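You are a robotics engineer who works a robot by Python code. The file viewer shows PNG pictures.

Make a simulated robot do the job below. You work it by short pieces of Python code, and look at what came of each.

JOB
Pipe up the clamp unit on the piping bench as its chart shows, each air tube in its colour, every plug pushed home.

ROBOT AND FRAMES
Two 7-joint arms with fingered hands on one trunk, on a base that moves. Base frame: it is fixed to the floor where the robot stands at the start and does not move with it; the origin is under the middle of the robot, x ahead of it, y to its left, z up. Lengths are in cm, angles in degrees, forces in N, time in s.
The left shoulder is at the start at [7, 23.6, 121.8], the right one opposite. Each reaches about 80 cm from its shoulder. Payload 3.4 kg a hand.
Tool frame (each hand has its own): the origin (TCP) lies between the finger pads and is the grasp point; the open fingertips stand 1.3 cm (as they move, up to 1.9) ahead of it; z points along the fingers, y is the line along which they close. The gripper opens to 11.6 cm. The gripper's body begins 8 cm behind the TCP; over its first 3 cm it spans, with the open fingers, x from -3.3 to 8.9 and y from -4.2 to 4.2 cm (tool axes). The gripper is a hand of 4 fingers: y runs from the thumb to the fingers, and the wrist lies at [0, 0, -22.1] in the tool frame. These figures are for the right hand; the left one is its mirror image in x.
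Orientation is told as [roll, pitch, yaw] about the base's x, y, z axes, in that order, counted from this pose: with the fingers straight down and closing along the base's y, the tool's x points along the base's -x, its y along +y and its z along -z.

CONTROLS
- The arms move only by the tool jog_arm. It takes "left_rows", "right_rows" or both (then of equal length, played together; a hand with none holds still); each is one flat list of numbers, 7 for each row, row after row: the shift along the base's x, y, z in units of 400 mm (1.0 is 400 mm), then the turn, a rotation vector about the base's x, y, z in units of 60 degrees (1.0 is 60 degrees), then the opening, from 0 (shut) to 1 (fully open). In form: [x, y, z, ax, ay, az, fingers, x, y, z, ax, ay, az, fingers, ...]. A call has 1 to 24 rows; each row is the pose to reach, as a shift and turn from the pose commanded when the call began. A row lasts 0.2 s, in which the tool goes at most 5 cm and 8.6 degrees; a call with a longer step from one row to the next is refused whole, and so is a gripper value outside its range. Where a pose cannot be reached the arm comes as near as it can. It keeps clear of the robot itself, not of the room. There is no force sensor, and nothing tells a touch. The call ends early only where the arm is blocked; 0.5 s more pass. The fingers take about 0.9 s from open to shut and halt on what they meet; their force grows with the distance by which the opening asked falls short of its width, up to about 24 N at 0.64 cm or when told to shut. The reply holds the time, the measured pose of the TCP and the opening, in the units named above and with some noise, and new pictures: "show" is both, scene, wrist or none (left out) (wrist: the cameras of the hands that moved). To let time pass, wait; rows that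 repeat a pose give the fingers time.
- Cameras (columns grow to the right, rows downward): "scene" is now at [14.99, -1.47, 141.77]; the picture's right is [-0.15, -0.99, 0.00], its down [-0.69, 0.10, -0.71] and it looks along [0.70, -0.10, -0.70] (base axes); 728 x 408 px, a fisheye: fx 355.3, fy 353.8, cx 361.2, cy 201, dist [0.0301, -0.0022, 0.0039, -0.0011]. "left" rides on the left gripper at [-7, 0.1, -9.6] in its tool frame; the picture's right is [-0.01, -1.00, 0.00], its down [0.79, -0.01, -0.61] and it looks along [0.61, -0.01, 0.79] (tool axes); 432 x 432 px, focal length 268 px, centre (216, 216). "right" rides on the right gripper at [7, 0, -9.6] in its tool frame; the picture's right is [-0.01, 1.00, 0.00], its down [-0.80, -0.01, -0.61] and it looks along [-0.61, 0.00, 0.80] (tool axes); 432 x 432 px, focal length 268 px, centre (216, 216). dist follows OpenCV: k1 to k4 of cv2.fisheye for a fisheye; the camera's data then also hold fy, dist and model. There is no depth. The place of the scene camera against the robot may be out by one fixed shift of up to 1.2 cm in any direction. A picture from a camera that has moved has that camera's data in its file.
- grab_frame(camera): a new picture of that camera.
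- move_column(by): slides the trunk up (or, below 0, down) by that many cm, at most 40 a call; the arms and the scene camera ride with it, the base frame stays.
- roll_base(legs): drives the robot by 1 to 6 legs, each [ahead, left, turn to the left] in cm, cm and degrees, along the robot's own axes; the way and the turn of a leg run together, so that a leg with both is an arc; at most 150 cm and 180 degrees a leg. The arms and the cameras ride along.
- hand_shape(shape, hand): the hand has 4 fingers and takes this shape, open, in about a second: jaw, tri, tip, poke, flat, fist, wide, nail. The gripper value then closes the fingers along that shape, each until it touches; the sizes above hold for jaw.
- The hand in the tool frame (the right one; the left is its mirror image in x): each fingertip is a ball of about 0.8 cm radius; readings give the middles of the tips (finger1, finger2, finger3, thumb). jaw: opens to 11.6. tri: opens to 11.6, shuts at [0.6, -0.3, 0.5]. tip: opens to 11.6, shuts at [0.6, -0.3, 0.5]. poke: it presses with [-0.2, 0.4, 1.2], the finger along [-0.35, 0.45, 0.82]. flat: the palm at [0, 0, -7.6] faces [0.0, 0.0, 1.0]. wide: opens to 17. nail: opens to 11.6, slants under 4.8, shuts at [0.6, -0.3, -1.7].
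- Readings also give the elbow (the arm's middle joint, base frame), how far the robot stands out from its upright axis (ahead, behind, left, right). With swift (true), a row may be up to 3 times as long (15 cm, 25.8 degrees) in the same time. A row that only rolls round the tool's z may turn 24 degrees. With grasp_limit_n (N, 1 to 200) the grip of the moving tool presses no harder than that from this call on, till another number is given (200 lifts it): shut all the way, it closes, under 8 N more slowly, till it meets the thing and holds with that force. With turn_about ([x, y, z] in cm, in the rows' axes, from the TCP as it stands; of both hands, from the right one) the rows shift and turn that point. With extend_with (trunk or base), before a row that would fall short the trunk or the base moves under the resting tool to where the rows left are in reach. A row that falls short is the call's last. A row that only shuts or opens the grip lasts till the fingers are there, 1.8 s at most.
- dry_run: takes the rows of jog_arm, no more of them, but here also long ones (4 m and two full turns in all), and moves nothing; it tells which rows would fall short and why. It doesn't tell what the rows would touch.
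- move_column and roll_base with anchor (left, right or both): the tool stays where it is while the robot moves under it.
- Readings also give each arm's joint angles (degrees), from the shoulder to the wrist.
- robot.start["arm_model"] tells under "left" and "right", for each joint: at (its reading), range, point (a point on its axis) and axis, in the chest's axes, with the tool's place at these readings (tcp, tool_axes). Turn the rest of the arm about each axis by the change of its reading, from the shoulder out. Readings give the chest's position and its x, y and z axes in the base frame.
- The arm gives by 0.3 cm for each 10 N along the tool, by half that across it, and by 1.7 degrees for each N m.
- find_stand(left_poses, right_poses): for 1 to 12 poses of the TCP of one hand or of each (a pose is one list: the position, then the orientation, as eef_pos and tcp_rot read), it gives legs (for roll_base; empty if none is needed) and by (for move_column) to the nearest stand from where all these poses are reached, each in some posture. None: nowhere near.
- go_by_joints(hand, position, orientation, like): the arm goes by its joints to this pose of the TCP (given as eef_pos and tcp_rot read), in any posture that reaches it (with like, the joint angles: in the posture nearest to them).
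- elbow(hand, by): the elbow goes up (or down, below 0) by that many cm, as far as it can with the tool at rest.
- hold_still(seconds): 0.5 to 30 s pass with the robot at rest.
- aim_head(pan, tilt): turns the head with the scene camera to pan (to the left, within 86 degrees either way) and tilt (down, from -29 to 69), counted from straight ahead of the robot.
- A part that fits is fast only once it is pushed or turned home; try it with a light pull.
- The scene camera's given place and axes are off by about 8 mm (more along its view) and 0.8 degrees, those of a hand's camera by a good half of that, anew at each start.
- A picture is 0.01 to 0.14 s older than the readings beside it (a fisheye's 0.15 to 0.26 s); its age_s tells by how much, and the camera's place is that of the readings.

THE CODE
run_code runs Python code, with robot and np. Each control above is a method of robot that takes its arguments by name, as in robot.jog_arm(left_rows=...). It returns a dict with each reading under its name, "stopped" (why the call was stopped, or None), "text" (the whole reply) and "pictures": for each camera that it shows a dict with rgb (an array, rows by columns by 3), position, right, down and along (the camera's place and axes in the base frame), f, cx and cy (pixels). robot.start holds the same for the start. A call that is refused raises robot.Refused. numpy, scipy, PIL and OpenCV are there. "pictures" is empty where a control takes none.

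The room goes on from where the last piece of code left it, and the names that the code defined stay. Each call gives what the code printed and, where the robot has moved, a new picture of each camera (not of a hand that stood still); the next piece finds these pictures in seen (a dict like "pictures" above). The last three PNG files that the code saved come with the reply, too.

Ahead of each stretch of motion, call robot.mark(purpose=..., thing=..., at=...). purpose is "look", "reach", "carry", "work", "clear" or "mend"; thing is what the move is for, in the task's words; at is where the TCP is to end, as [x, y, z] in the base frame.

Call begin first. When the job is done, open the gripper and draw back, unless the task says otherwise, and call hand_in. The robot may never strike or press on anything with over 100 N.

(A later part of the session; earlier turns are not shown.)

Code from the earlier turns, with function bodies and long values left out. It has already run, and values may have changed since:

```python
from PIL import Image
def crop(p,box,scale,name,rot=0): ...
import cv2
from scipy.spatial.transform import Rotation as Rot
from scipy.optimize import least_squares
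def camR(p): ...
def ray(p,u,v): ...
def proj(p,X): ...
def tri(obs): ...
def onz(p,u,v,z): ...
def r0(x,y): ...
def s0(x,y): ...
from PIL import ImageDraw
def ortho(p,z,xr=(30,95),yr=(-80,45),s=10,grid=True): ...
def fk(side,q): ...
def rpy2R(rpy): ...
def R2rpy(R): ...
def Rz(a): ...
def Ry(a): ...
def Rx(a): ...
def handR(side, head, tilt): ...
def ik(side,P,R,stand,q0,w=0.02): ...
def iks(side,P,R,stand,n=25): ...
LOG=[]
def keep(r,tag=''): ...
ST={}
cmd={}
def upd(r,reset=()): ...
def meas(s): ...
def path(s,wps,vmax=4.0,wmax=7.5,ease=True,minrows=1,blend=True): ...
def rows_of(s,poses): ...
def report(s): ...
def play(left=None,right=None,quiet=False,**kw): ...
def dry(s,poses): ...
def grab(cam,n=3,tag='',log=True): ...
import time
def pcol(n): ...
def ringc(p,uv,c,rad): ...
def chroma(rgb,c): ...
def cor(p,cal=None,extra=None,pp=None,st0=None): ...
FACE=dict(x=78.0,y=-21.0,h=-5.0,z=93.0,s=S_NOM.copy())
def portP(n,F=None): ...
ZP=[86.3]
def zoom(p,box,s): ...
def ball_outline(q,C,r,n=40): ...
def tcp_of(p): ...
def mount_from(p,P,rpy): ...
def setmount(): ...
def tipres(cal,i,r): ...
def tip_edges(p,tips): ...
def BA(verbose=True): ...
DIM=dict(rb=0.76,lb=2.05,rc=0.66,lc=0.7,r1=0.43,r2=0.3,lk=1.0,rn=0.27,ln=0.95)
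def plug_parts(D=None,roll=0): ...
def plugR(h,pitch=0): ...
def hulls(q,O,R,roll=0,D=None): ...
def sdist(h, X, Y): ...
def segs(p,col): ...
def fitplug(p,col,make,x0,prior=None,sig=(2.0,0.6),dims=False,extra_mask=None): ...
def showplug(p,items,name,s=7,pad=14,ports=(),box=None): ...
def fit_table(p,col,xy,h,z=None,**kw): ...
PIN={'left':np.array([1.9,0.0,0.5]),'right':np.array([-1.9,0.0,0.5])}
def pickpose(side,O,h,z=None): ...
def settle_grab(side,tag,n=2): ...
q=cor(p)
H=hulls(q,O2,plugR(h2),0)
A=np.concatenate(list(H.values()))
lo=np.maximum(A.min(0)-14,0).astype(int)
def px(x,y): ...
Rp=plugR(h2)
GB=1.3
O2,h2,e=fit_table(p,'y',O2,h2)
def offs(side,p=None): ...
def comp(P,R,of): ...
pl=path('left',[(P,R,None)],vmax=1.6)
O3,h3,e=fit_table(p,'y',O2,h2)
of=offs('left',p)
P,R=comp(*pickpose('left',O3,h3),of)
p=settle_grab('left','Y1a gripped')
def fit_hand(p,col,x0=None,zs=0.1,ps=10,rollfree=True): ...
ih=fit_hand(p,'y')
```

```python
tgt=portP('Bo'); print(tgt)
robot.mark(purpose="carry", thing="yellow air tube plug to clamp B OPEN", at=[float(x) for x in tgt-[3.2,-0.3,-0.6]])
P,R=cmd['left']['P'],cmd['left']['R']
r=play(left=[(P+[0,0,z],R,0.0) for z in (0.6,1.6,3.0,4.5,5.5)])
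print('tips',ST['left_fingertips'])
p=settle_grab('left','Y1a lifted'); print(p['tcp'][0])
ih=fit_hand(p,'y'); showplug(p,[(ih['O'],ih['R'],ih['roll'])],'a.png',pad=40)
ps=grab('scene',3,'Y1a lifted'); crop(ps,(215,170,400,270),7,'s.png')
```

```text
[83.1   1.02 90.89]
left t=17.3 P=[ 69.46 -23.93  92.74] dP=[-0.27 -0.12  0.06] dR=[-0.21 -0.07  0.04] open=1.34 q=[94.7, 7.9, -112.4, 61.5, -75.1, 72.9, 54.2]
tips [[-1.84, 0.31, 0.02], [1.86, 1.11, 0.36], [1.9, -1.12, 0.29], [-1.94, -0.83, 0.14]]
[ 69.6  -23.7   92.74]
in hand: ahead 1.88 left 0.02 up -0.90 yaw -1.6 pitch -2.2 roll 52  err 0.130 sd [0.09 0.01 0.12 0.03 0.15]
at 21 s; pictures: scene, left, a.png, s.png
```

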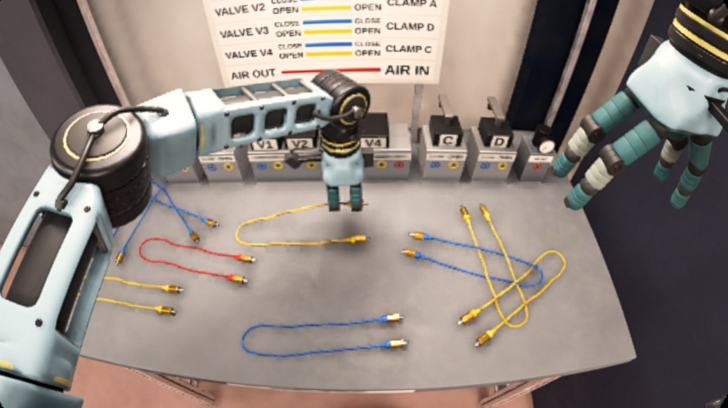

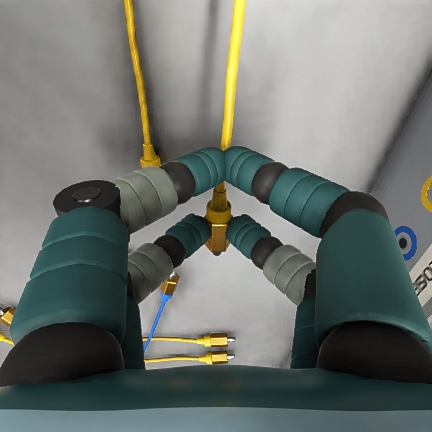

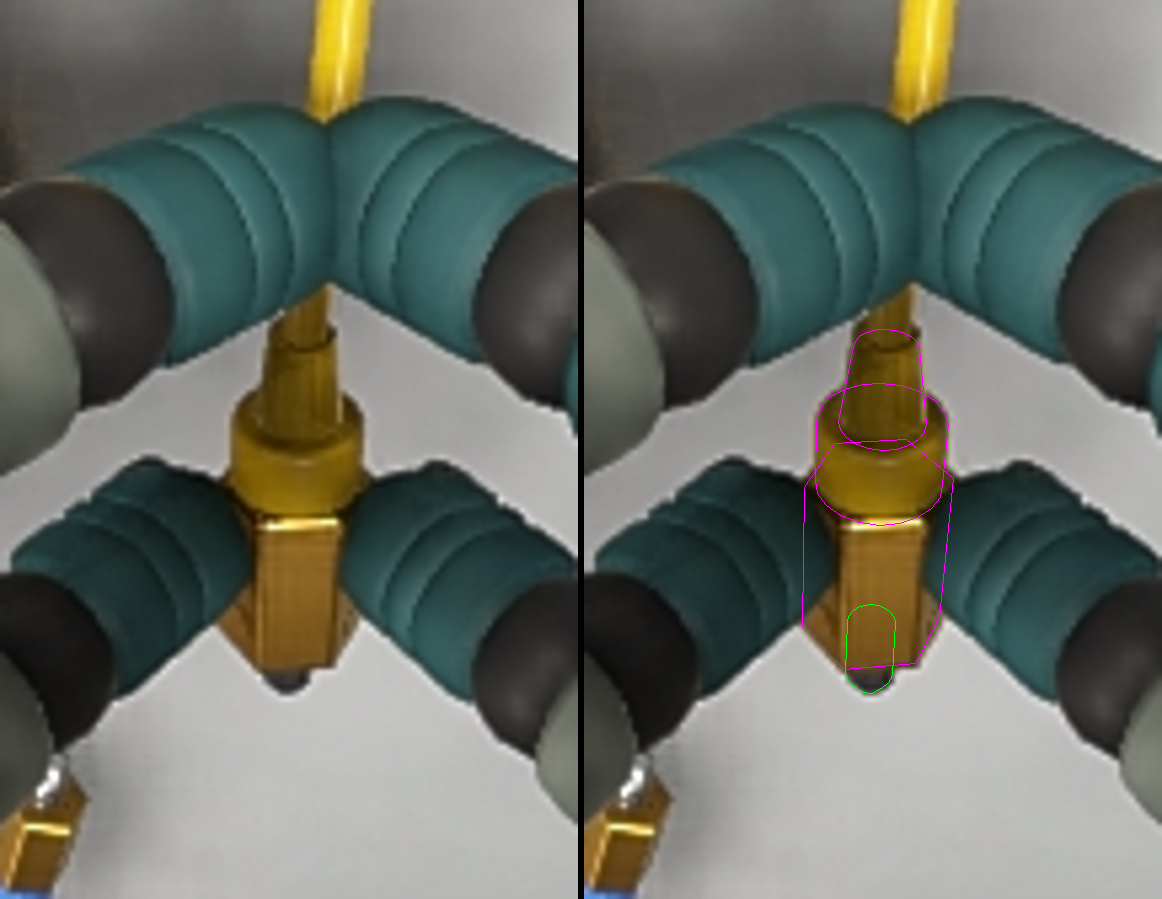

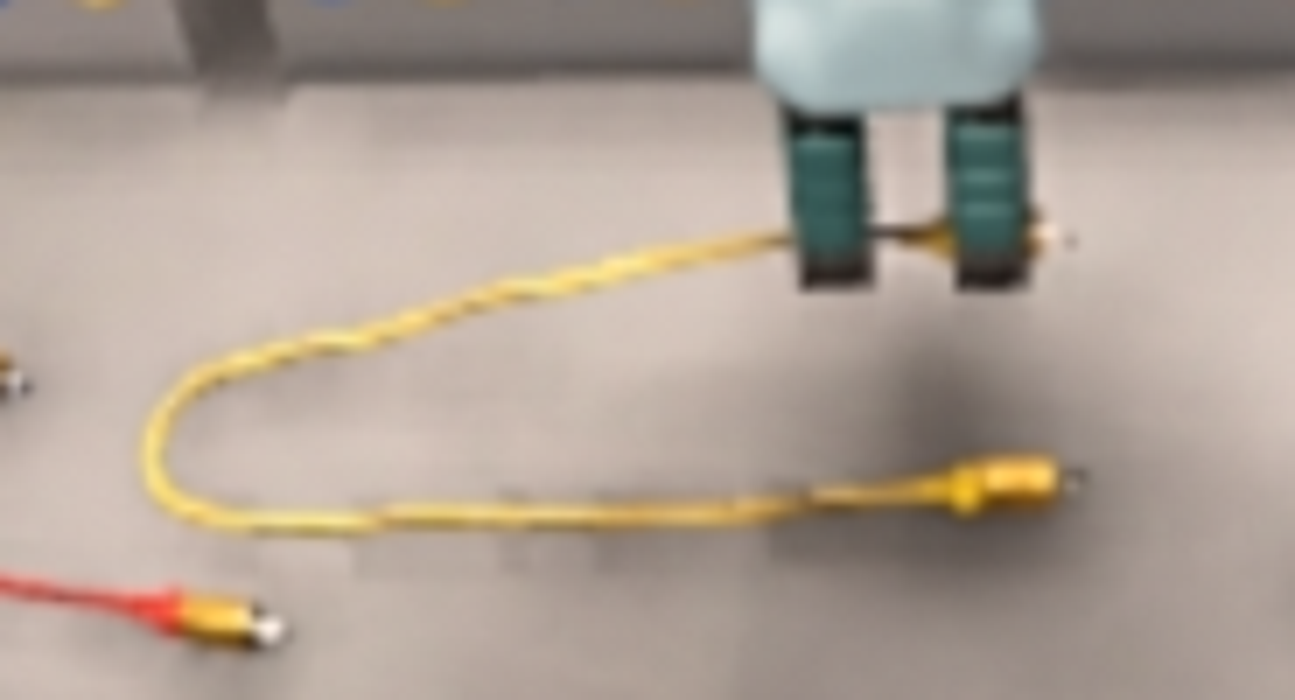

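```python
def chull(uv): return cv2.convexHull(uv.astype(np.float32))[:,0].astype(float)
def layers(q,O,R,roll):
    D=DIM; a=np.arange(24)*2*np.pi/24
    def ring(x,r): return np.c_[np.full(24,x),r*np.cos(a),r*np.sin(a)]
    pr=lambda v: proj(q,O+v@R.T)
    b=-D['lb']; c=b-D['lc']; k=c-D['lk']; cam=(q['position']-O)@R
    L=[('nose',chull(pr(np.r_[ring(0,D['rn']),ring(D['ln']-0.25,D['rn']),ring(D['ln']-0.08,D['rn']*0.7),ring(D['ln'],D['rn']*0.2)])),1)]
    ah=np.radians(roll)+np.arange(7)*np.pi/3; hx=np.c_[D['rb']*np.cos(ah),D['rb']*np.sin(ah)]
    bb=b+0.07
    L.append(('brass',chull(pr(np.r_[np.c_[np.zeros(6),hx[:6]],np.c_[np.full(6,bb),hx[:6]]])),0))
    for i in range(6):
        n=(hx[i]+hx[i+1])/2; vis=(cam[1:]-n)@n>0.3
        L.append(('f%d'%i,chull(pr(np.array([[0,*hx[i]],[0,*hx[i+1]],[bb,*hx[i+1]],[bb,*hx[i]]]))) if vis else None,0))
    L.append(('collar',chull(pr(np.r_[ring(b-0.05,D['rc']),ring(c,D['rc'])])),2))
    L.append(('crear',chull(pr(ring(c,D['rc']))),1))
    L.append(('cone',chull(pr(np.r_[ring(c,D['r1']),ring(k,D['r2'])])),2))
    L.append(('tube',chull(pr(np.r_[ring(k,0.21),ring(k-0.9,0.21)])),2))
    return L
def occl(p):
    f=cv2.GaussianBlur(p['rgb'].astype(float),(0,0),0.7); R_,G_,B_=f[...,0],f[...,1],f[...,2]
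    return ((G_>R_*1.12+1.5)&(B_<G_*1.18+2))
def fit2(p,make,x0,prior=None,sig=None,band=3.5,rounds=2,mask=None,q=None):
    q=cor(p) if q is None else q; x=np.array(x0,float)
    sig=sig or (0.6 if p['cam']=='left' else 0.95)
    F=np.sqrt(p['rgb'].astype(float)+6); oc=cv2.dilate(occl(p).astype(np.uint8),np.ones((3,3),np.uint8))>0
    if mask is not None: oc=oc|mask
    for rd in range(rounds):
        ex=1.3 if rd<rounds-1 else 0
        Fb=cv2.GaussianBlur(F,(0,0),ex) if ex else F; sg=np.hypot(sig,ex)
        O,R,ro=make(x); L=layers(q,O,R,ro); A=np.concatenate([h for n,h,_ in L if h is not None])
        bd=band+1.5*ex; lo=np.maximum(np.floor(A.min(0)-bd),0).astype(int); hi=np.minimum(np.ceil(A.max(0)+bd),431).astype(int)
        Y,X=np.mgrid[lo[1]:hi[1]+1,lo[0]:hi[0]+1].astype(float)
        dd=np.max([sdist(h,X,Y) for n,h,_ in L if h is not None and n!='tube'],0)
        keepm=(dd>-bd)&~oc[lo[1]:hi[1]+1,lo[0]:hi[0]+1]
        X=X[keepm]; Y=Y[keepm]; I=Fb[Y.astype(int),X.astype(int)]
        a0,a1=proj(q,O-R[:,0]*3.6),proj(q,O+R[:,0]*1.0); ax=(a1-a0); Ln=np.linalg.norm(ax); ax/=Ln
        t=((X-a0[0])*ax[0]+(Y-a0[1])*ax[1])/Ln; s=(-(X-a0[0])*ax[1]+(Y-a0[1])*ax[0])/(Ln/5)
        hats=[np.clip(1-np.abs(np.clip(t,0,1.2)-c)/0.2,0,1) for c in np.arange(0,1.21,0.2)]
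        sw=np.clip(s*1.5+0.5,0,1); BG=np.array([h*w for h in hats for w in (sw,1-sw)]).T
        def res(x):
            L=layers(q,*make(x)); rem=np.ones(len(X)); cols=[]
            for n,h,deg in L[::-1]:
                m=np.zeros(len(X)) if h is None else rem/(1+np.exp(-np.clip(sdist(h,X,Y)*1.7/sg,-30,30)))
                if n=='brass': m=np.maximum(rem/(1+np.exp(-np.clip(sdist(h,X,Y)*1.7/sg,-30,30)))-0*m,0); m=np.maximum(full/(1+np.exp(-np.clip(sdist(h,X,Y)*1.7/sg,-30,30)))-(full-rem),0)
                if n[0]=='f' and h is not None: m=np.minimum(full/(1+np.exp(-np.clip(sdist(h,X,Y)*1.7/sg,-30,30))),rem)
                rem=rem-m
                if n=='collar': full=rem.copy()
                cols+=[m*s**j for j in range(deg+1)]
            Bm=np.c_[np.array(cols).T,BG*rem[:,None]]
            c=np.linalg.solve(Bm.T@Bm+0.02*np.eye(Bm.shape[1]),Bm.T@(I-I.mean(0)))
            r=(Bm@c-(I-I.mean(0))).ravel()/0.6
            r=np.sign(r)*np.sqrt(2*(np.sqrt(1+r*r)-1))
            return np.r_[r*0.35,prior(x) if prior else []]
        so=least_squares(res,x,jac=lambda x:np.array([(res(x+e*4e-3)-res(x-e*4e-3))/8e-3 for e in np.eye(len(x))]).T,max_nfev=15,xtol=1e-3,ftol=1e-4); x=so.x
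    return x,np.sqrt(np.mean(so.fun**2))/0.35*0.6,np.sqrt(np.diag(np.linalg.pinv(so.jac.T@so.jac)))
def handB(side):
    sg=1 if side=='left' else -1
    return np.array([[sg,0,0],[0,-sg,0],[0,0,-1.]]).T
def fit_hand(p,x0=None,ahead=None,asd=0.1,rolls=(0,1),quiet=False,mask=None):
    side=p['cam']; P,R=tcp_of(p); B=R@handB(side); C=P+R@PIN[side]
    def mk(x):
        Rp=B@plugR(x[3]*10,x[4]*10); return C+B@np.array([0,x[1],x[2]])+Rp[:,0]*x[0],Rp,x[5]*30
    pri=(lambda x:[(x[0]-ahead)/asd]) if ahead is not None else None
    st=[x0] if x0 is not None else [[GB,0,-0.2,0,0,ro] for ro in rolls]
    x,e,sd=min([fit2(p,mk,xx,prior=pri,mask=mask) for xx in st],key=lambda b:b[1]); O,Rp,ro=mk(x)
    if not quiet: print('in hand: ahead %.2f left %.2f up %.2f yaw %.1f pitch %.1f roll %.0f  err %.3f'%(x[0],x[1],x[2],x[3]*10,x[4]*10,ro,e),'sd',sd[:5],'nose',(O+Rp[:,0]-C)@B)
    return dict(x=x,O=O,R=Rp,roll=ro,Ot=R.T@(O-P),Rt=R.T@Rp,it=(O,Rp,ro))
for pp_ in LOG[9:]: print(pp_['id'],pp_['cam'],pp_['tag'])
t0=time.time()
for i in (10,11,12):
    ih=fit_hand(LOG[i]); 
    if i>10: showplug(LOG[i],[ih['it']],'a%d.png'%i,pad=20)
print(time.time()-t0)
pn=dict(seen['left']); pn['cam']='left'; fit_hand(pn)
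P,R=tcp_of(LOG[10]); print('true for 10',(O3-P-R@PIN['left'])@(R@handB('left')))
```

```text
9 left Y1a near
10 left Y1a down
11 left Y1a gripped
12 left Y1a lifted
13 scene Y1a lifted
in hand: ahead 1.56 left -0.21 up -0.61 yaw -0.2 pitch 2.5 roll 3  err 0.599 sd [0.03 0.   0.04 0.01 0.03] nose [ 2.56 -0.22 -0.49]
in hand: ahead 1.75 left 0.06 up -0.64 yaw -1.5 pitch 2.7 roll 0  err 0.662 sd [0.04 0.   0.05 0.01 0.04] nose [ 2.75 -0.01 -0.51]
in hand: ahead 1.94 left 0.03 up -1.02 yaw -1.3 pitch 0.8 roll -3  err 0.685 sd [0.03 0.   0.03 0.01 0.03] nose [ 2.94 -0.04 -0.99]
15.074713945388794
in hand: ahead 1.98 left 0.05 up -1.16 yaw -1.2 pitch -0.1 roll 57  err 0.686 sd [0.03 0.   0.03 0.01 0.03] nose [ 2.98 -0.02 -1.17]
true for 10 [ 1.23 -0.21 -0.24]
at 21 s; pictures: a11.png, a12.png
```

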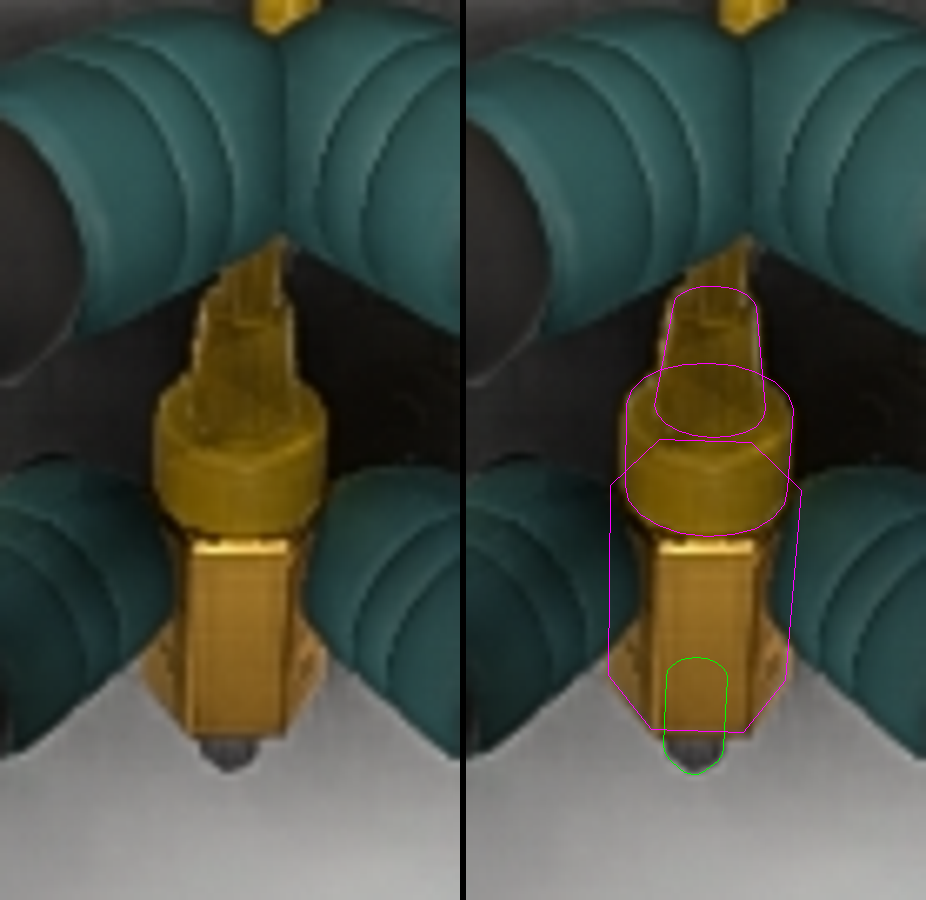

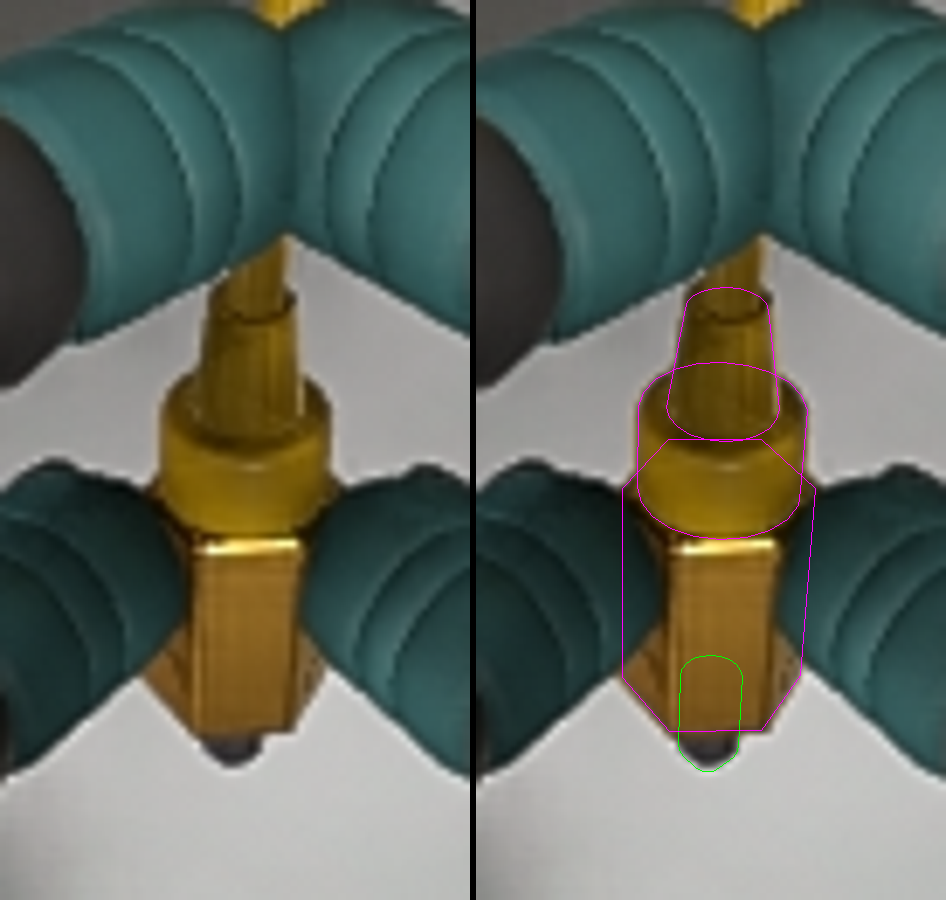

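```python
pn2=grab('left',2,'Y1a lifted later')
ims=[Image.fromarray(x['rgb']).crop((190,170,250,270)).resize((360,600),Image.BICUBIC) for x in (LOG[10],LOG[11],LOG[12],pn,pn2)]
o=Image.new('RGB',(1800,600))
for i,im in enumerate(ims): o.paste(im,(360*i,0))
d=ImageDraw.Draw(o)
for y in range(0,600,60): d.line([(0,y),(1800,y)],fill=(255,0,0))
o.save('a.png')
keys=['rb','lb','rc','lc','r1','r2','lk','rn','ln']
D0=dict(DIM)
for i in (9,10):
    def mk(x):
        for k,v in zip(keys,x[3:]): DIM[k]=D0[k]+v
        return np.array([x[0],x[1],ZP[0]]),plugR(x[2]*10),0
    x,e,sd=fit2(LOG[i],mk,[O3[0],O3[1],h3/10]+[0]*9,prior=lambda x:np.array(x[3:])/0.1,rounds=1)
    print(x[:3],e,{k:round(D0[k]+v,3) for k,v in zip(keys,x[3:])})
DIM.update(D0)
```

```text
[ 69.59 -27.07  -9.11] 0.6048051504776707 {'rb': np.float64(0.733), 'lb': np.float64(1.96), 'rc': np.float64(0.618), 'lc': np.float64(0.744), 'r1': np.float64(0.456), 'r2': np.float64(0.297), 'lk': np.float64(0.865), 'rn': np.float64(0.251), 'ln': np.float64(1.031)}
[ 69.55 -27.07  -9.16] 0.5944350256540226 {'rb': np.float64(0.734), 'lb': np.float64(1.96), 'rc': np.float64(0.61), 'lc': np.float64(0.76), 'r1': np.float64(0.427), 'r2': np.float64(0.289), 'lk': np.float64(0.871), 'rn': np.float64(0.275), 'ln': np.float64(1.008)}
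at 21 s; pictures: a.png
```

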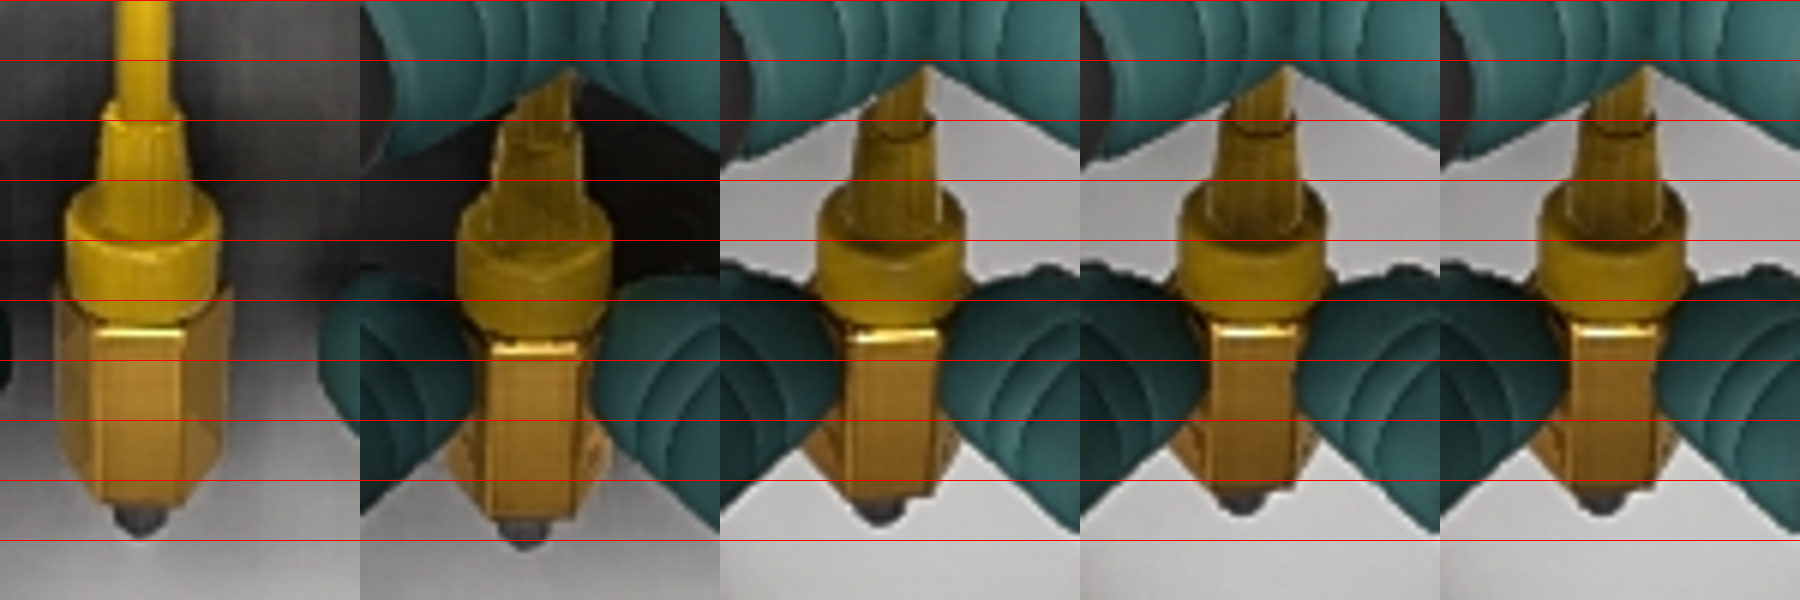

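```python
DIM.update(rb=0.734,lb=1.96,rc=0.612,lc=0.755,r1=0.435,r2=0.29,lk=0.87,rn=0.265,ln=1.01)
P,R=cmd['left']['P'].copy(),cmd['left']['R']
robot.mark(purpose="mend", thing="yellow air tube plug, grip anew lower", at=[69.6,-23.9,87.0])
rows=[(P-[0,0,z],R,0.0) for z in (1.5,3.5,4.8,5.2)]+[(P-[0,0,5.2],R,0.19),(P-[0,0,5.5],R,0.19),(P-[0,0,5.85],R,0.19)]
r=play(left=rows); print('cmd z',cmd['left']['P'][2],'tips',ST['left_fingertips'])
p=settle_grab('left','Y1a regrip open'); print(p['tcp'][0])
ih=fit_hand(p,rolls=(0,)); print(ih['O']); showplug(p,[ih['it']],'a.png',pad=30)
```

```text
left t=23.2 P=[ 69.45 -23.76  87.45] dP=[-0.28  0.05  0.62] dR=[-0.02 -0.27 -0.06] open=2.23 q=[89.8, 5.0, -116.4, 56.8, -75.2, 67.5, 52.6]
cmd z 86.83494269377508 tips [[-1.94, 1.79, 0.53], [1.85, 1.94, 0.56], [2.01, -1.83, 0.55], [-1.9, -2.02, 0.49]]
[ 69.43 -23.78  87.35]
in hand: ahead 1.48 left -0.08 up -0.37 yaw -1.6 pitch -2.2 roll 3  err 0.622 sd [0.03 0.   0.04 0.01 0.04] nose [ 2.47 -0.15 -0.46]
[ 69.23 -27.16  86.44]
at 23 s; pictures: scene, left, a.png
```

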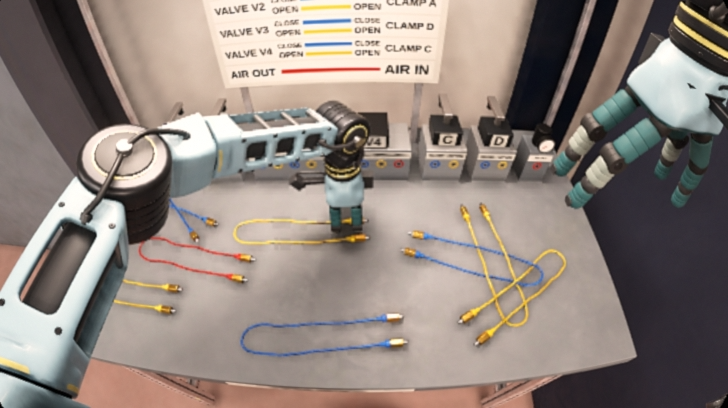

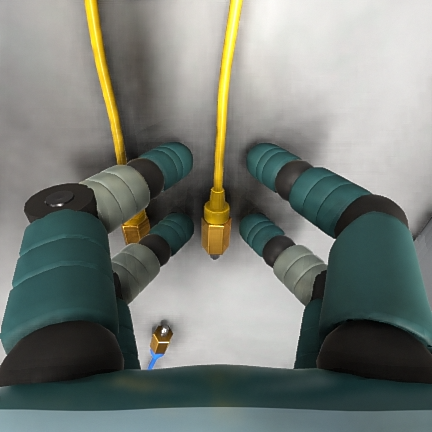

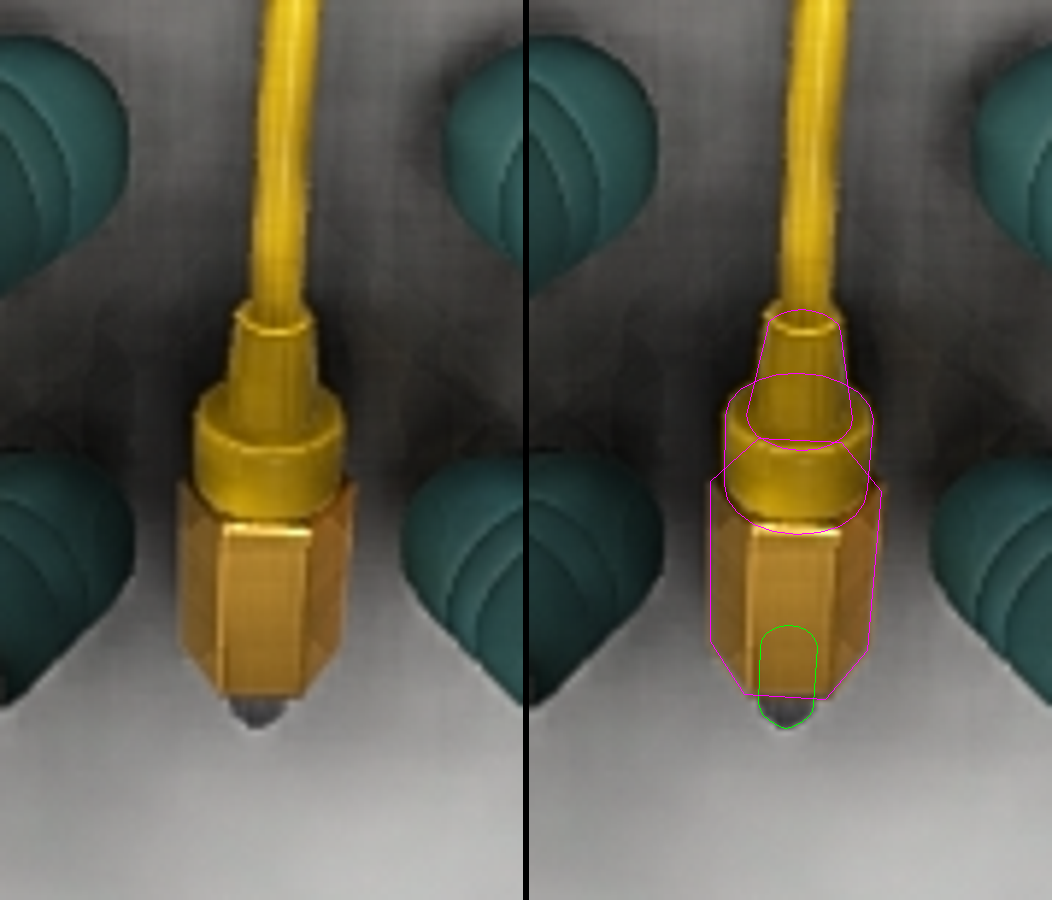

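```python
P,R=cmd['left']['P'].copy(),cmd['left']['R']
r=play(left=[(P,R,0.05)],grasp_limit_n=12); print('tips',ST['left_fingertips'])
p=grab('left',1,'Y1a regrip closed'); print(tcp_of(p)[0])
r=play(left=[(P+[0,0,z],R,0.05) for z in (1.0,2.2,3.6,5.0)]); print('tips',ST['left_fingertips'])
p2=grab('left',1,'Y1a regrip lifted')
def strip(ps,name,box=(185,170,255,270)):
    w=(box[2]-box[0])*6; h=(box[3]-box[1])*6
    o=Image.new('RGB',(w*len(ps),h))
    for i,x in enumerate(ps): o.paste(Image.fromarray(x['rgb']).crop(box).resize((w,h),Image.BICUBIC),(w*i,0))
    d=ImageDraw.Draw(o)
    for y in range(0,h,60): d.line([(0,y),(o.width,y)],fill=(255,0,0))
    o.save(name)
strip([LOG[-3],p,p2,LOG[12]],'a.png')
```

```text
left t=24.2 P=[ 69.6  -23.81  87.4 ] dP=[-0.13  0.    0.57] dR=[-0.32 -0.26  0.04] open=1.1 q=[89.7, 5.2, -116.3, 56.8, -75.1, 67.3, 52.4]
tips [[-1.92, 0.69, 0.2], [1.89, 1.3, 0.36], [1.85, -1.19, 0.44], [-1.99, -0.84, 0.18]]
[ 69.72 -23.71  87.25]
left t=25.8 P=[ 69.47 -23.74  92.17] dP=[-0.26  0.07  0.34] dR=[-0.22 -0.17  0.04] open=0.89 q=[95.2, 7.6, -114.3, 61.8, -73.7, 71.5, 54.1]
tips [[-1.91, 0.71, 0.19], [1.89, 1.3, 0.36], [1.85, -1.19, 0.44], [-1.93, -0.73, 0.24]]
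at 26 s; pictures: scene, left, a.png
```

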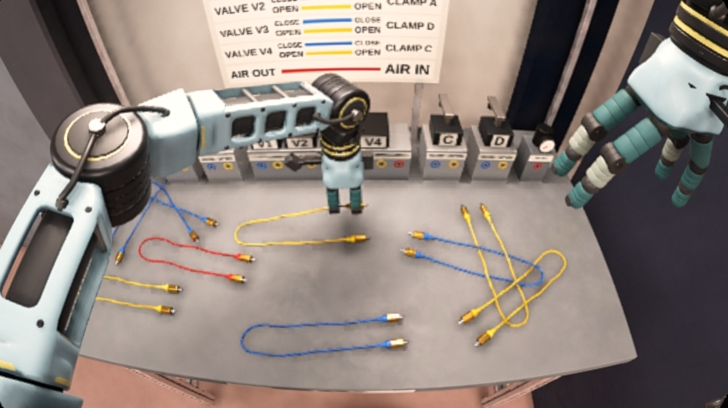

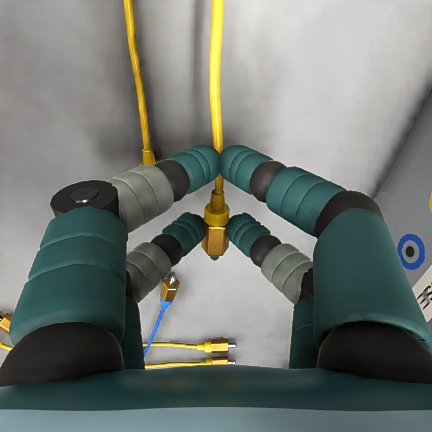

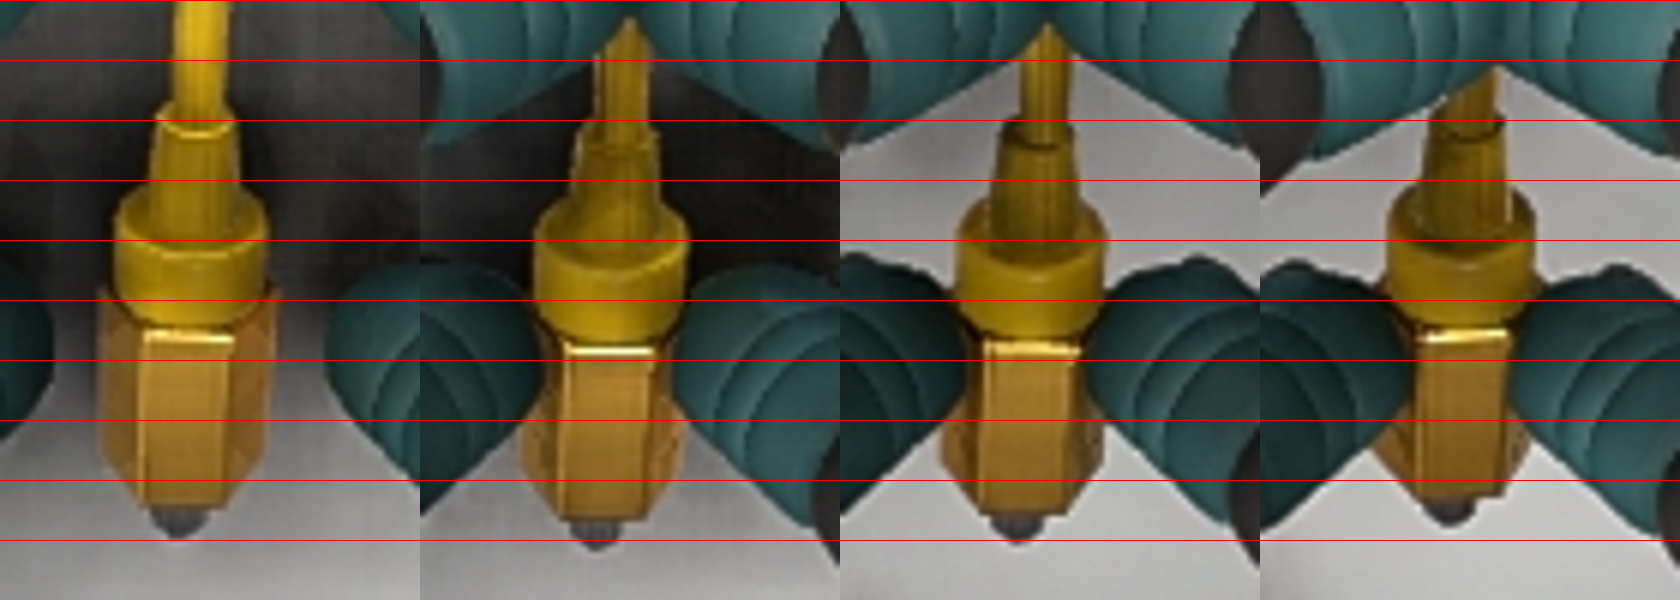

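```python
def fit_tab2(p,O,h,z=None,rounds=2):
    z=ZP[0] if z is None else z
    x,e,sd=fit2(p,lambda x:(np.array([x[0],x[1],z]),plugR(x[2]*10),0),[O[0],O[1],h/10],rounds=rounds)
    return np.array([x[0],x[1],z]),x[2]*10,e
def rel(p,O):
    P,R=tcp_of(p); return (O-P-R@PIN[p['cam']])@(R@handB(p['cam']))
print([(x['id'],x['tag']) for x in LOG[14:]])
Oo,ho,e=fit_tab2(LOG[15],O3,h3); print(Oo,ho,rel(LOG[15],Oo))
for z in (86.4,86.66,86.9): print(z,[fit_tab2(LOG[i],O3,h3,z)[0][:2] for i in (7,9,10)])
ih=fit_hand(LOG[16],rolls=(0,)); ih=fit_hand(LOG[17],rolls=(0,))
pn=grab('left',1,'later'); ih=fit_hand(pn,rolls=(0,)); strip([LOG[17],pn],'a.png')
```

```text
[(14, 'Y1a lifted later'), (15, 'Y1a regrip open'), (16, 'Y1a regrip closed'), (17, 'Y1a regrip lifted')]
[ 69.51 -27.03  86.66] -92.16903030957143 [ 1.35  0.16 -0.21]
86.4 [array([ 69.69, -27.13]), array([ 69.59, -27.13]), array([ 69.54, -27.11])]
86.66 [array([ 69.67, -27.05]), array([ 69.59, -27.07]), array([ 69.55, -27.07])]
86.9 [array([ 69.66, -26.94]), array([ 69.57, -27.  ]), array([ 69.55, -27.06])]
in hand: ahead 1.61 left -0.08 up -0.37 yaw -2.2 pitch -1.7 roll 1  err 0.696 sd [0.03 0.   0.04 0.01 0.04] nose [ 2.61 -0.18 -0.45]
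in hand: ahead 1.83 left -0.06 up -0.72 yaw -1.8 pitch 0.9 roll 2  err 0.691 sd [0.03 0.   0.04 0.01 0.03] nose [ 2.83 -0.15 -0.68]
in hand: ahead 1.83 left -0.06 up -0.72 yaw -1.8 pitch 0.9 roll 2  err 0.702 sd [0.03 0.   0.04 0.01 0.03] nose [ 2.83 -0.15 -0.68]
at 26 s; pictures: a.png
```

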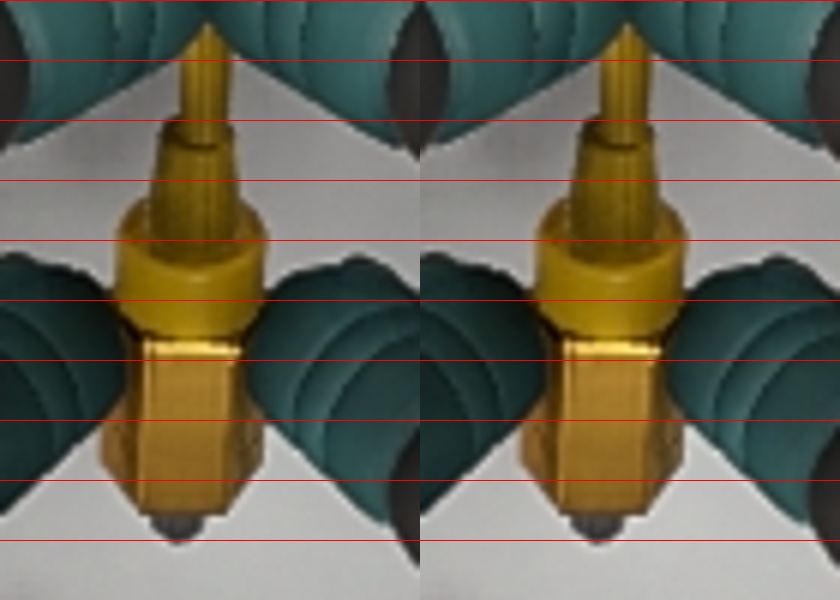

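```python
def fit_tab2(p,O,h,z=None,rounds=2,roll=0):
    z=ZP[0] if z is None else z
    x,e,sd=fit2(p,lambda x:(np.array([O[0]+x[0],O[1]+x[1],z]),plugR(h+x[2]*10),roll),[0.01,0.01,0.01],rounds=rounds)
    return np.array([O[0]+x[0],O[1]+x[1],z]),h+x[2]*10,e
for z in (86.4,86.66,86.9): print(z,[fit_tab2(LOG[i],O3,h3,z) for i in (7,9,10)])
D0=dict(DIM); Ds=[]
for i in (9,10,15):
    def mk(x):
        for k,v in zip(keys,x[3:]): DIM[k]=D0[k]+v
        return np.array([O3[0]+x[0],O3[1]+x[1],ZP[0]]),plugR(h3+x[2]*10),0
    x,e,sd=fit2(LOG[i],mk,[0.01,0,0]+[0]*9,prior=lambda x:np.array(x[3:])/0.1,rounds=1)
    print(x[:3],e,{k:float(round(D0[k]+v,3)) for k,v in zip(keys,x[3:])}); Ds.append(x[3:])
DIM.update(D0)
```

```text
86.4 [(array([ 69.69, -27.16,  86.4 ]), np.float64(-91.88430061151443), np.float64(0.5316711321909365)), (array([ 69.59, -27.27,  86.4 ]), np.float64(-91.92387915135095), np.float64(0.5797955372120092)), (array([ 69.53, -27.32,  86.4 ]), np.float64(-91.74617186539582), np.float64(0.6082275625795737))]
86.66 [(array([ 69.67, -27.03,  86.66]), np.float64(-91.82008478434945), np.float64(0.5315037565506365)), (array([ 69.59, -27.1 ,  86.66]), np.float64(-91.81761163760085), np.float64(0.5849455553885586)), (array([ 69.55, -27.08,  86.66]), np.float64(-91.66957436922678), np.float64(0.596438595154101))]
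86.9 [(array([ 69.66, -26.91,  86.9 ]), np.float64(-91.70897634522314), np.float64(0.5329074235489751)), (array([ 69.58, -26.94,  86.9 ]), np.float64(-91.81902369600735), np.float64(0.612126360522927)), (array([ 69.55, -26.88,  86.9 ]), np.float64(-91.76811722893058), np.float64(0.61976274949751))]
[ 0.03 -0.02 -0.06] 0.564512900341127 {'rb': 0.717, 'lb': 1.976, 'rc': 0.573, 'lc': 0.68, 'r1': 0.411, 'r2': 0.306, 'lk': 0.822, 'rn': 0.253, 'ln': 1.015}
[-0.01 -0.02 -0.04] 0.5870862363944124 {'rb': 0.722, 'lb': 1.953, 'rc': 0.587, 'lc': 0.72, 'r1': 0.39, 'r2': 0.312, 'lk': 0.865, 'rn': 0.271, 'ln': 0.992}
[-0.16  0.02 -0.27] 0.624432623459322 {'rb': 0.58, 'lb': 1.928, 'rc': 0.614, 'lc': 0.869, 'r1': 0.503, 'r2': 0.392, 'lk': 0.601, 'rn': 0.299, 'ln': 0.905}
at 26 s; pictures: none, as the robot has not moved
```

```python
DIM.update(rb=0.72,lb=1.96,rc=0.58,lc=0.70,r1=0.40,r2=0.31,lk=0.85,rn=0.26,ln=1.0); ZP[0]=86.68
Oo,ho,e=fit_tab2(LOG[15],(69.3,-27.05),-93); print(Oo,ho,e,rel(LOG[15],Oo))
for i in (10,15,16,17): ih=fit_hand(LOG[i],rolls=(0,))
ih=fit_hand(LOG[17],ahead=1.4,asd=0.03,rolls=(0,))
showplug(LOG[17],[ih['it']],'a.png',pad=20)
```

```text
[ 69.23 -26.9   86.68] -93.14017487229107 0.60486455314771 [ 1.22 -0.13 -0.19]
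in hand: ahead 1.12 left -0.21 up -0.02 yaw -0.1 pitch -3.0 roll 3  err 0.605 sd [0.03 0.   0.03 0.01 0.04] nose [ 2.12 -0.21 -0.14]
in hand: ahead 1.14 left -0.09 up -0.02 yaw -1.5 pitch -3.3 roll 3  err 0.615 sd [0.03 0.   0.03 0.01 0.04] nose [ 2.13 -0.15 -0.15]
in hand: ahead 1.24 left -0.09 up 0.00 yaw -1.9 pitch -2.6 roll 1  err 0.692 sd [0.03 0.   0.04 0.01 0.03] nose [ 2.24 -0.17 -0.1 ]
in hand: ahead 1.55 left -0.07 up -0.41 yaw -1.8 pitch -0.1 roll 1  err 0.676 sd [0.03 0.   0.03 0.01 0.03] nose [ 2.55 -0.15 -0.41]
in hand: ahead 1.45 left -0.07 up -0.30 yaw -1.9 pitch -0.9 roll 1  err 0.672 sd [0.02 0.   0.02 0.01 0.03] nose [ 2.45 -0.15 -0.34]
at 26 s; pictures: a.png
```

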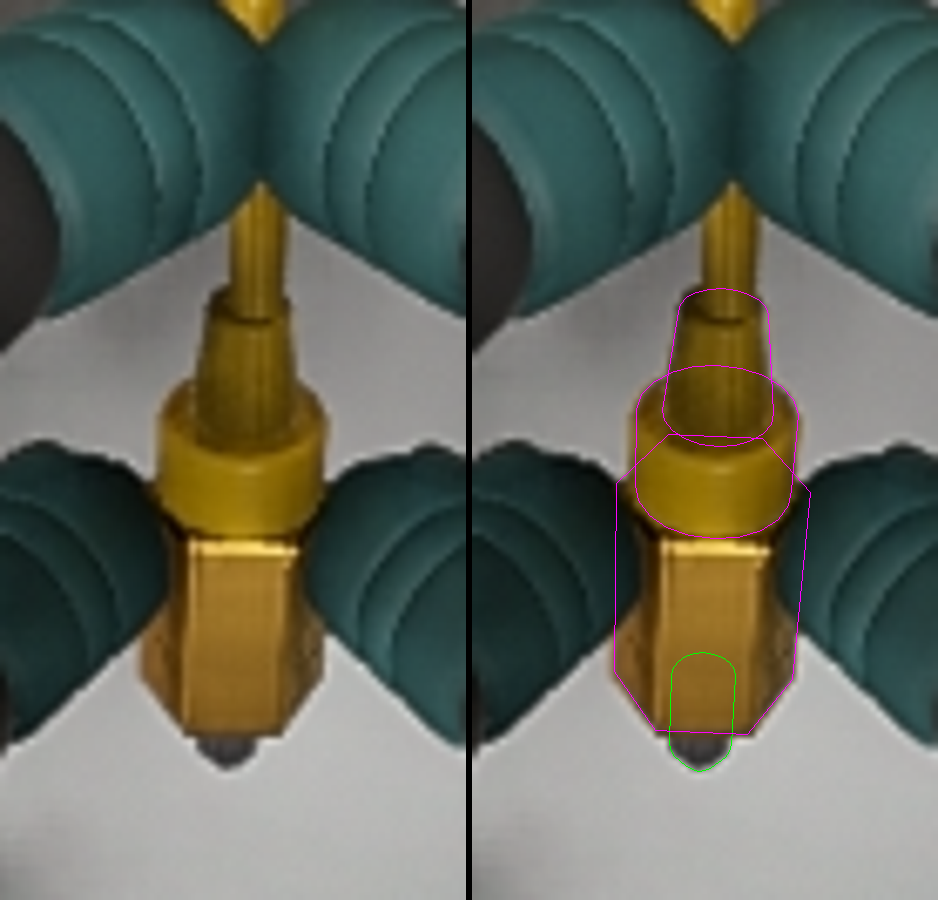

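```python
def dface(): return plugR(FACE['h'])[:,0]
def inspose(side,ih,port,gap,pitchcomp=1.0):
    """tool pose with the brass front gap cm before the face"""
    x=ih['x']; R=handR(side,FACE['h']-x[3]*10,0)
    R=Rot.from_rotvec(plugR(FACE['h'])[:,1]*np.radians(pitchcomp*(x[4]*10+1.5))).as_matrix()@R
    Q=portP(port) if isinstance(port,str) else port
    return Q-dface()*gap-R@ih['Ot'],R
def smooth(poses,start,k=1):
    # round the corners of a row list
    P=np.array([start]+[p[0] for p in poses])
    for _ in range(k): P[1:-1]=0.25*P[:-2]+0.5*P[1:-1]+0.25*P[2:]
    return [(P[i+1],p[1],p[2]) for i,p in enumerate(poses)]
ih=fit_hand(LOG[17],ahead=1.35,asd=0.01,rolls=(0,))
P,R=inspose('left',ih,'Bo',2.3); print(P,R2rpy(R))
of=(np.array([-0.2,0.05,0.15]),np.eye(3))
P,R=comp(P,R,of)
pl=smooth(path('left',[(P-dface()*3.5+[0,-3,1],handR('left',-15,0),None),(P,R,None)],vmax=3.0,wmax=7),cmd['left']['P'])
print(len(pl),dry('left',pl))
robot.mark(purpose="carry", thing="yellow air tube plug to clamp B OPEN", at=[float(x) for x in P+dface()*2.3])
r=play(left=pl); print(ST['left_fingertips'])
p=grab('left',2,'Bo pre'); ps=grab('scene',2,'Bo pre')
crop(p,(116,140,316,340),5,'a.png')
```

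```text
in hand: ahead 1.36 left -0.08 up -0.20 yaw -1.9 pitch -1.6 roll 1  err 0.675 sd [0.01 0.   0.01 0.01 0.02] nose [ 2.36 -0.15 -0.26]
[77.56  1.5  91.62] [  0.     0.07 176.99]
14 every row is in reach
left fingertips at the last pose, as now bent (base frame): [[75.6, 1.0, 91.3], [79.4, 0.1, 91.1], [79.5, 2.6, 91.1], [75.7, 2.4, 91.2]]
left t=29.6 P=[77.6   1.52 91.74] dP=[-0.16  0.07  0.27] dR=[ 0.11  0.06 -0.09] open=0.91 q=[94.5, 28.5, -121.1, 48.4, -67.1, 71.5, 107.0]
[[-1.91, 0.71, 0.19], [1.89, 1.3, 0.36], [1.85, -1.19, 0.44], [-1.83, -0.58, 0.23]]
at 30 s; pictures: scene, left, a.png
```

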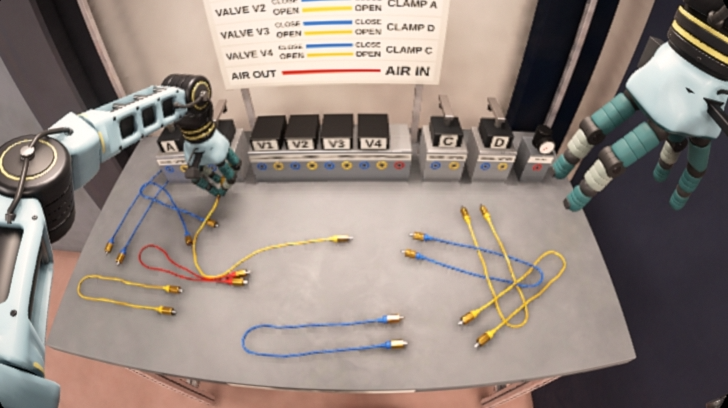

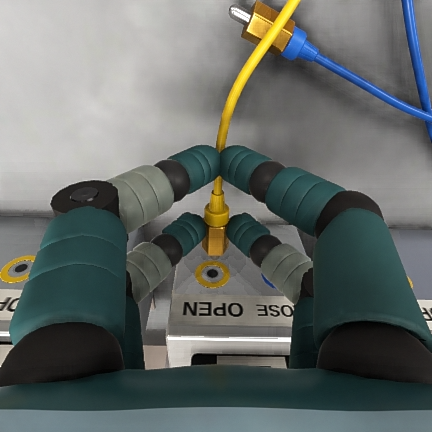

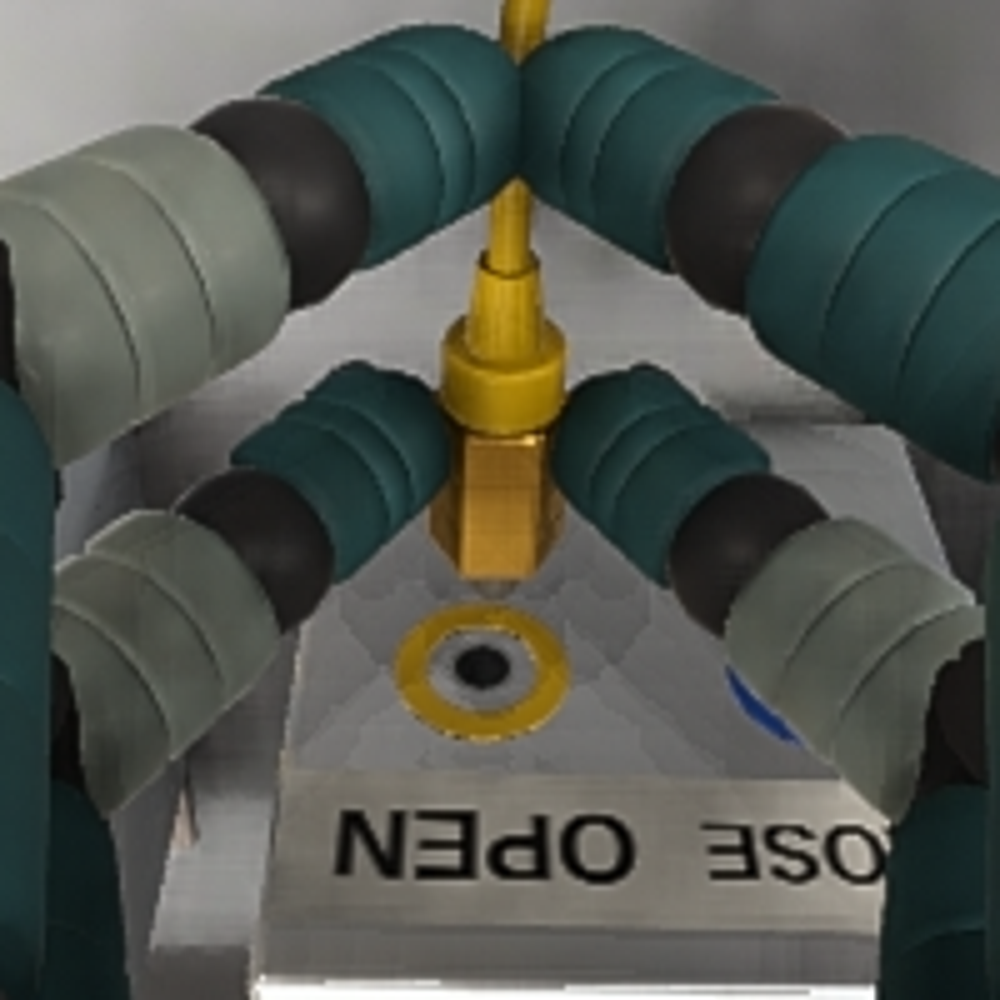

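```python
RING=dict(ro=1.05,ri=0.66,rh=0.32)
def fit_ring(p,name,radii=False,mask=None,q=None):
    q=cor(p) if q is None else q; C0=portP(name); Rf=plugR(FACE['h']); n=Rf[:,0]
    c=proj(q,C0); sc=p['f']/np.linalg.norm(C0-q['position']); rad=int(sc*1.9)+3
    Y,X=np.mgrid[int(c[1])-rad:int(c[1])+rad+1,int(c[0])-rad:int(c[0])+rad+1]
    ok=(X>=0)&(Y>=0)&(X<432)&(Y<432); X=X[ok]; Y=Y[ok]
    oc=cv2.dilate(occl(p).astype(np.uint8),np.ones((5,5),np.uint8))>0
    if mask is not None: oc|=mask
    d=np.c_[(X-216)/p['f'],(Y-216)/p['f'],np.ones(len(X))]@camR(q).T
    W=q['position']+d*(((C0-q['position'])@n)/(d@n))[:,None]; ab=(W-C0)@Rf[:,1:]
    F=np.sqrt(p['rgb'].astype(float)+6); x=np.zeros(5)+0.001
    for ex,lim in ((2.0,1.75),(0,1.3)):
        Fb=cv2.GaussianBlur(F,(0,0),ex) if ex else F; sg=np.hypot(0.6 if p['cam']=='left' else 0.95,ex)/sc*1.15
        k=(np.hypot(*(ab-x[:2]).T)<lim)&~oc[Y,X]&(ab[:,1]-x[1]<1.25); I=Fb[Y[k],X[k]]; I=I-I.mean(0); a=ab[k]
        def res(x):
            r=np.hypot(*(a-x[:2]).T); S=lambda t:1/(1+np.exp(-np.clip(t*1.7/sg,-30,30)))
            Bm=np.c_[np.ones(len(r)),a,S(RING['ro']+x[2]-r),S(RING['ri']+x[3]-r),S(RING['rh']+x[4]-r)]
            e=(Bm@np.linalg.lstsq(Bm,I,rcond=None)[0]-I).ravel()/0.6
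            return np.r_[np.sign(e)*np.sqrt(2*(np.sqrt(1+e*e)-1)),x[2:]/(0.3 if radii and not ex else 1e-4)]
        s=least_squares(res,x,diff_step=None); x=s.x
    C=C0+Rf[:,1:]@x[:2]
    return proj(q,C),x,np.sqrt(np.mean(s.fun**2))*0.6
uv,x,e=fit_ring(p,'Bo',radii=True); print(uv,x,e)
ih=fit_hand(p,x0=ih['x'],ahead=1.35,asd=0.01)
print('nose rel port (fwd,left,up)',(ih['O']+ih['R'][:,0]-portP('Bo'))@plugR(FACE['h']))
showplug(p,[ih['it']],'a.png',ports=['Bo'],pad=24)
uv2,x2,e2=fit_ring(p,'V1c'); print(uv2,x2,e2)
```

```text
[211.94 273.03] [-0.02  0.02 -0.04  0.02  0.  ] 0.40884655655028806
in hand: ahead 1.36 left -0.08 up -0.20 yaw -1.4 pitch -1.6 roll -0  err 0.658 sd [0.01 0.   0.01 0.01 0.03] nose [ 2.36 -0.14 -0.27]
nose rel port (fwd,left,up) [-1.27  0.08  0.04]
code31:15: RuntimeWarning: Mean of empty slice.
  k=(np.hypot(*(ab-x[:2]).T)<lim)&~oc[Y,X]&(ab[:,1]-x[1]<1.25); I=Fb[Y[k],X[k]]; I=I-I.mean(0); a=ab[k]
numpy/_core/_methods.py:136: RuntimeWarning: invalid value encountered in divide
  ret = um.true_divide(
[ 83.4  269.86] [0. 0. 0. 0. 0.] 3.5757974800580734e-09
at 30 s; pictures: a.png
```

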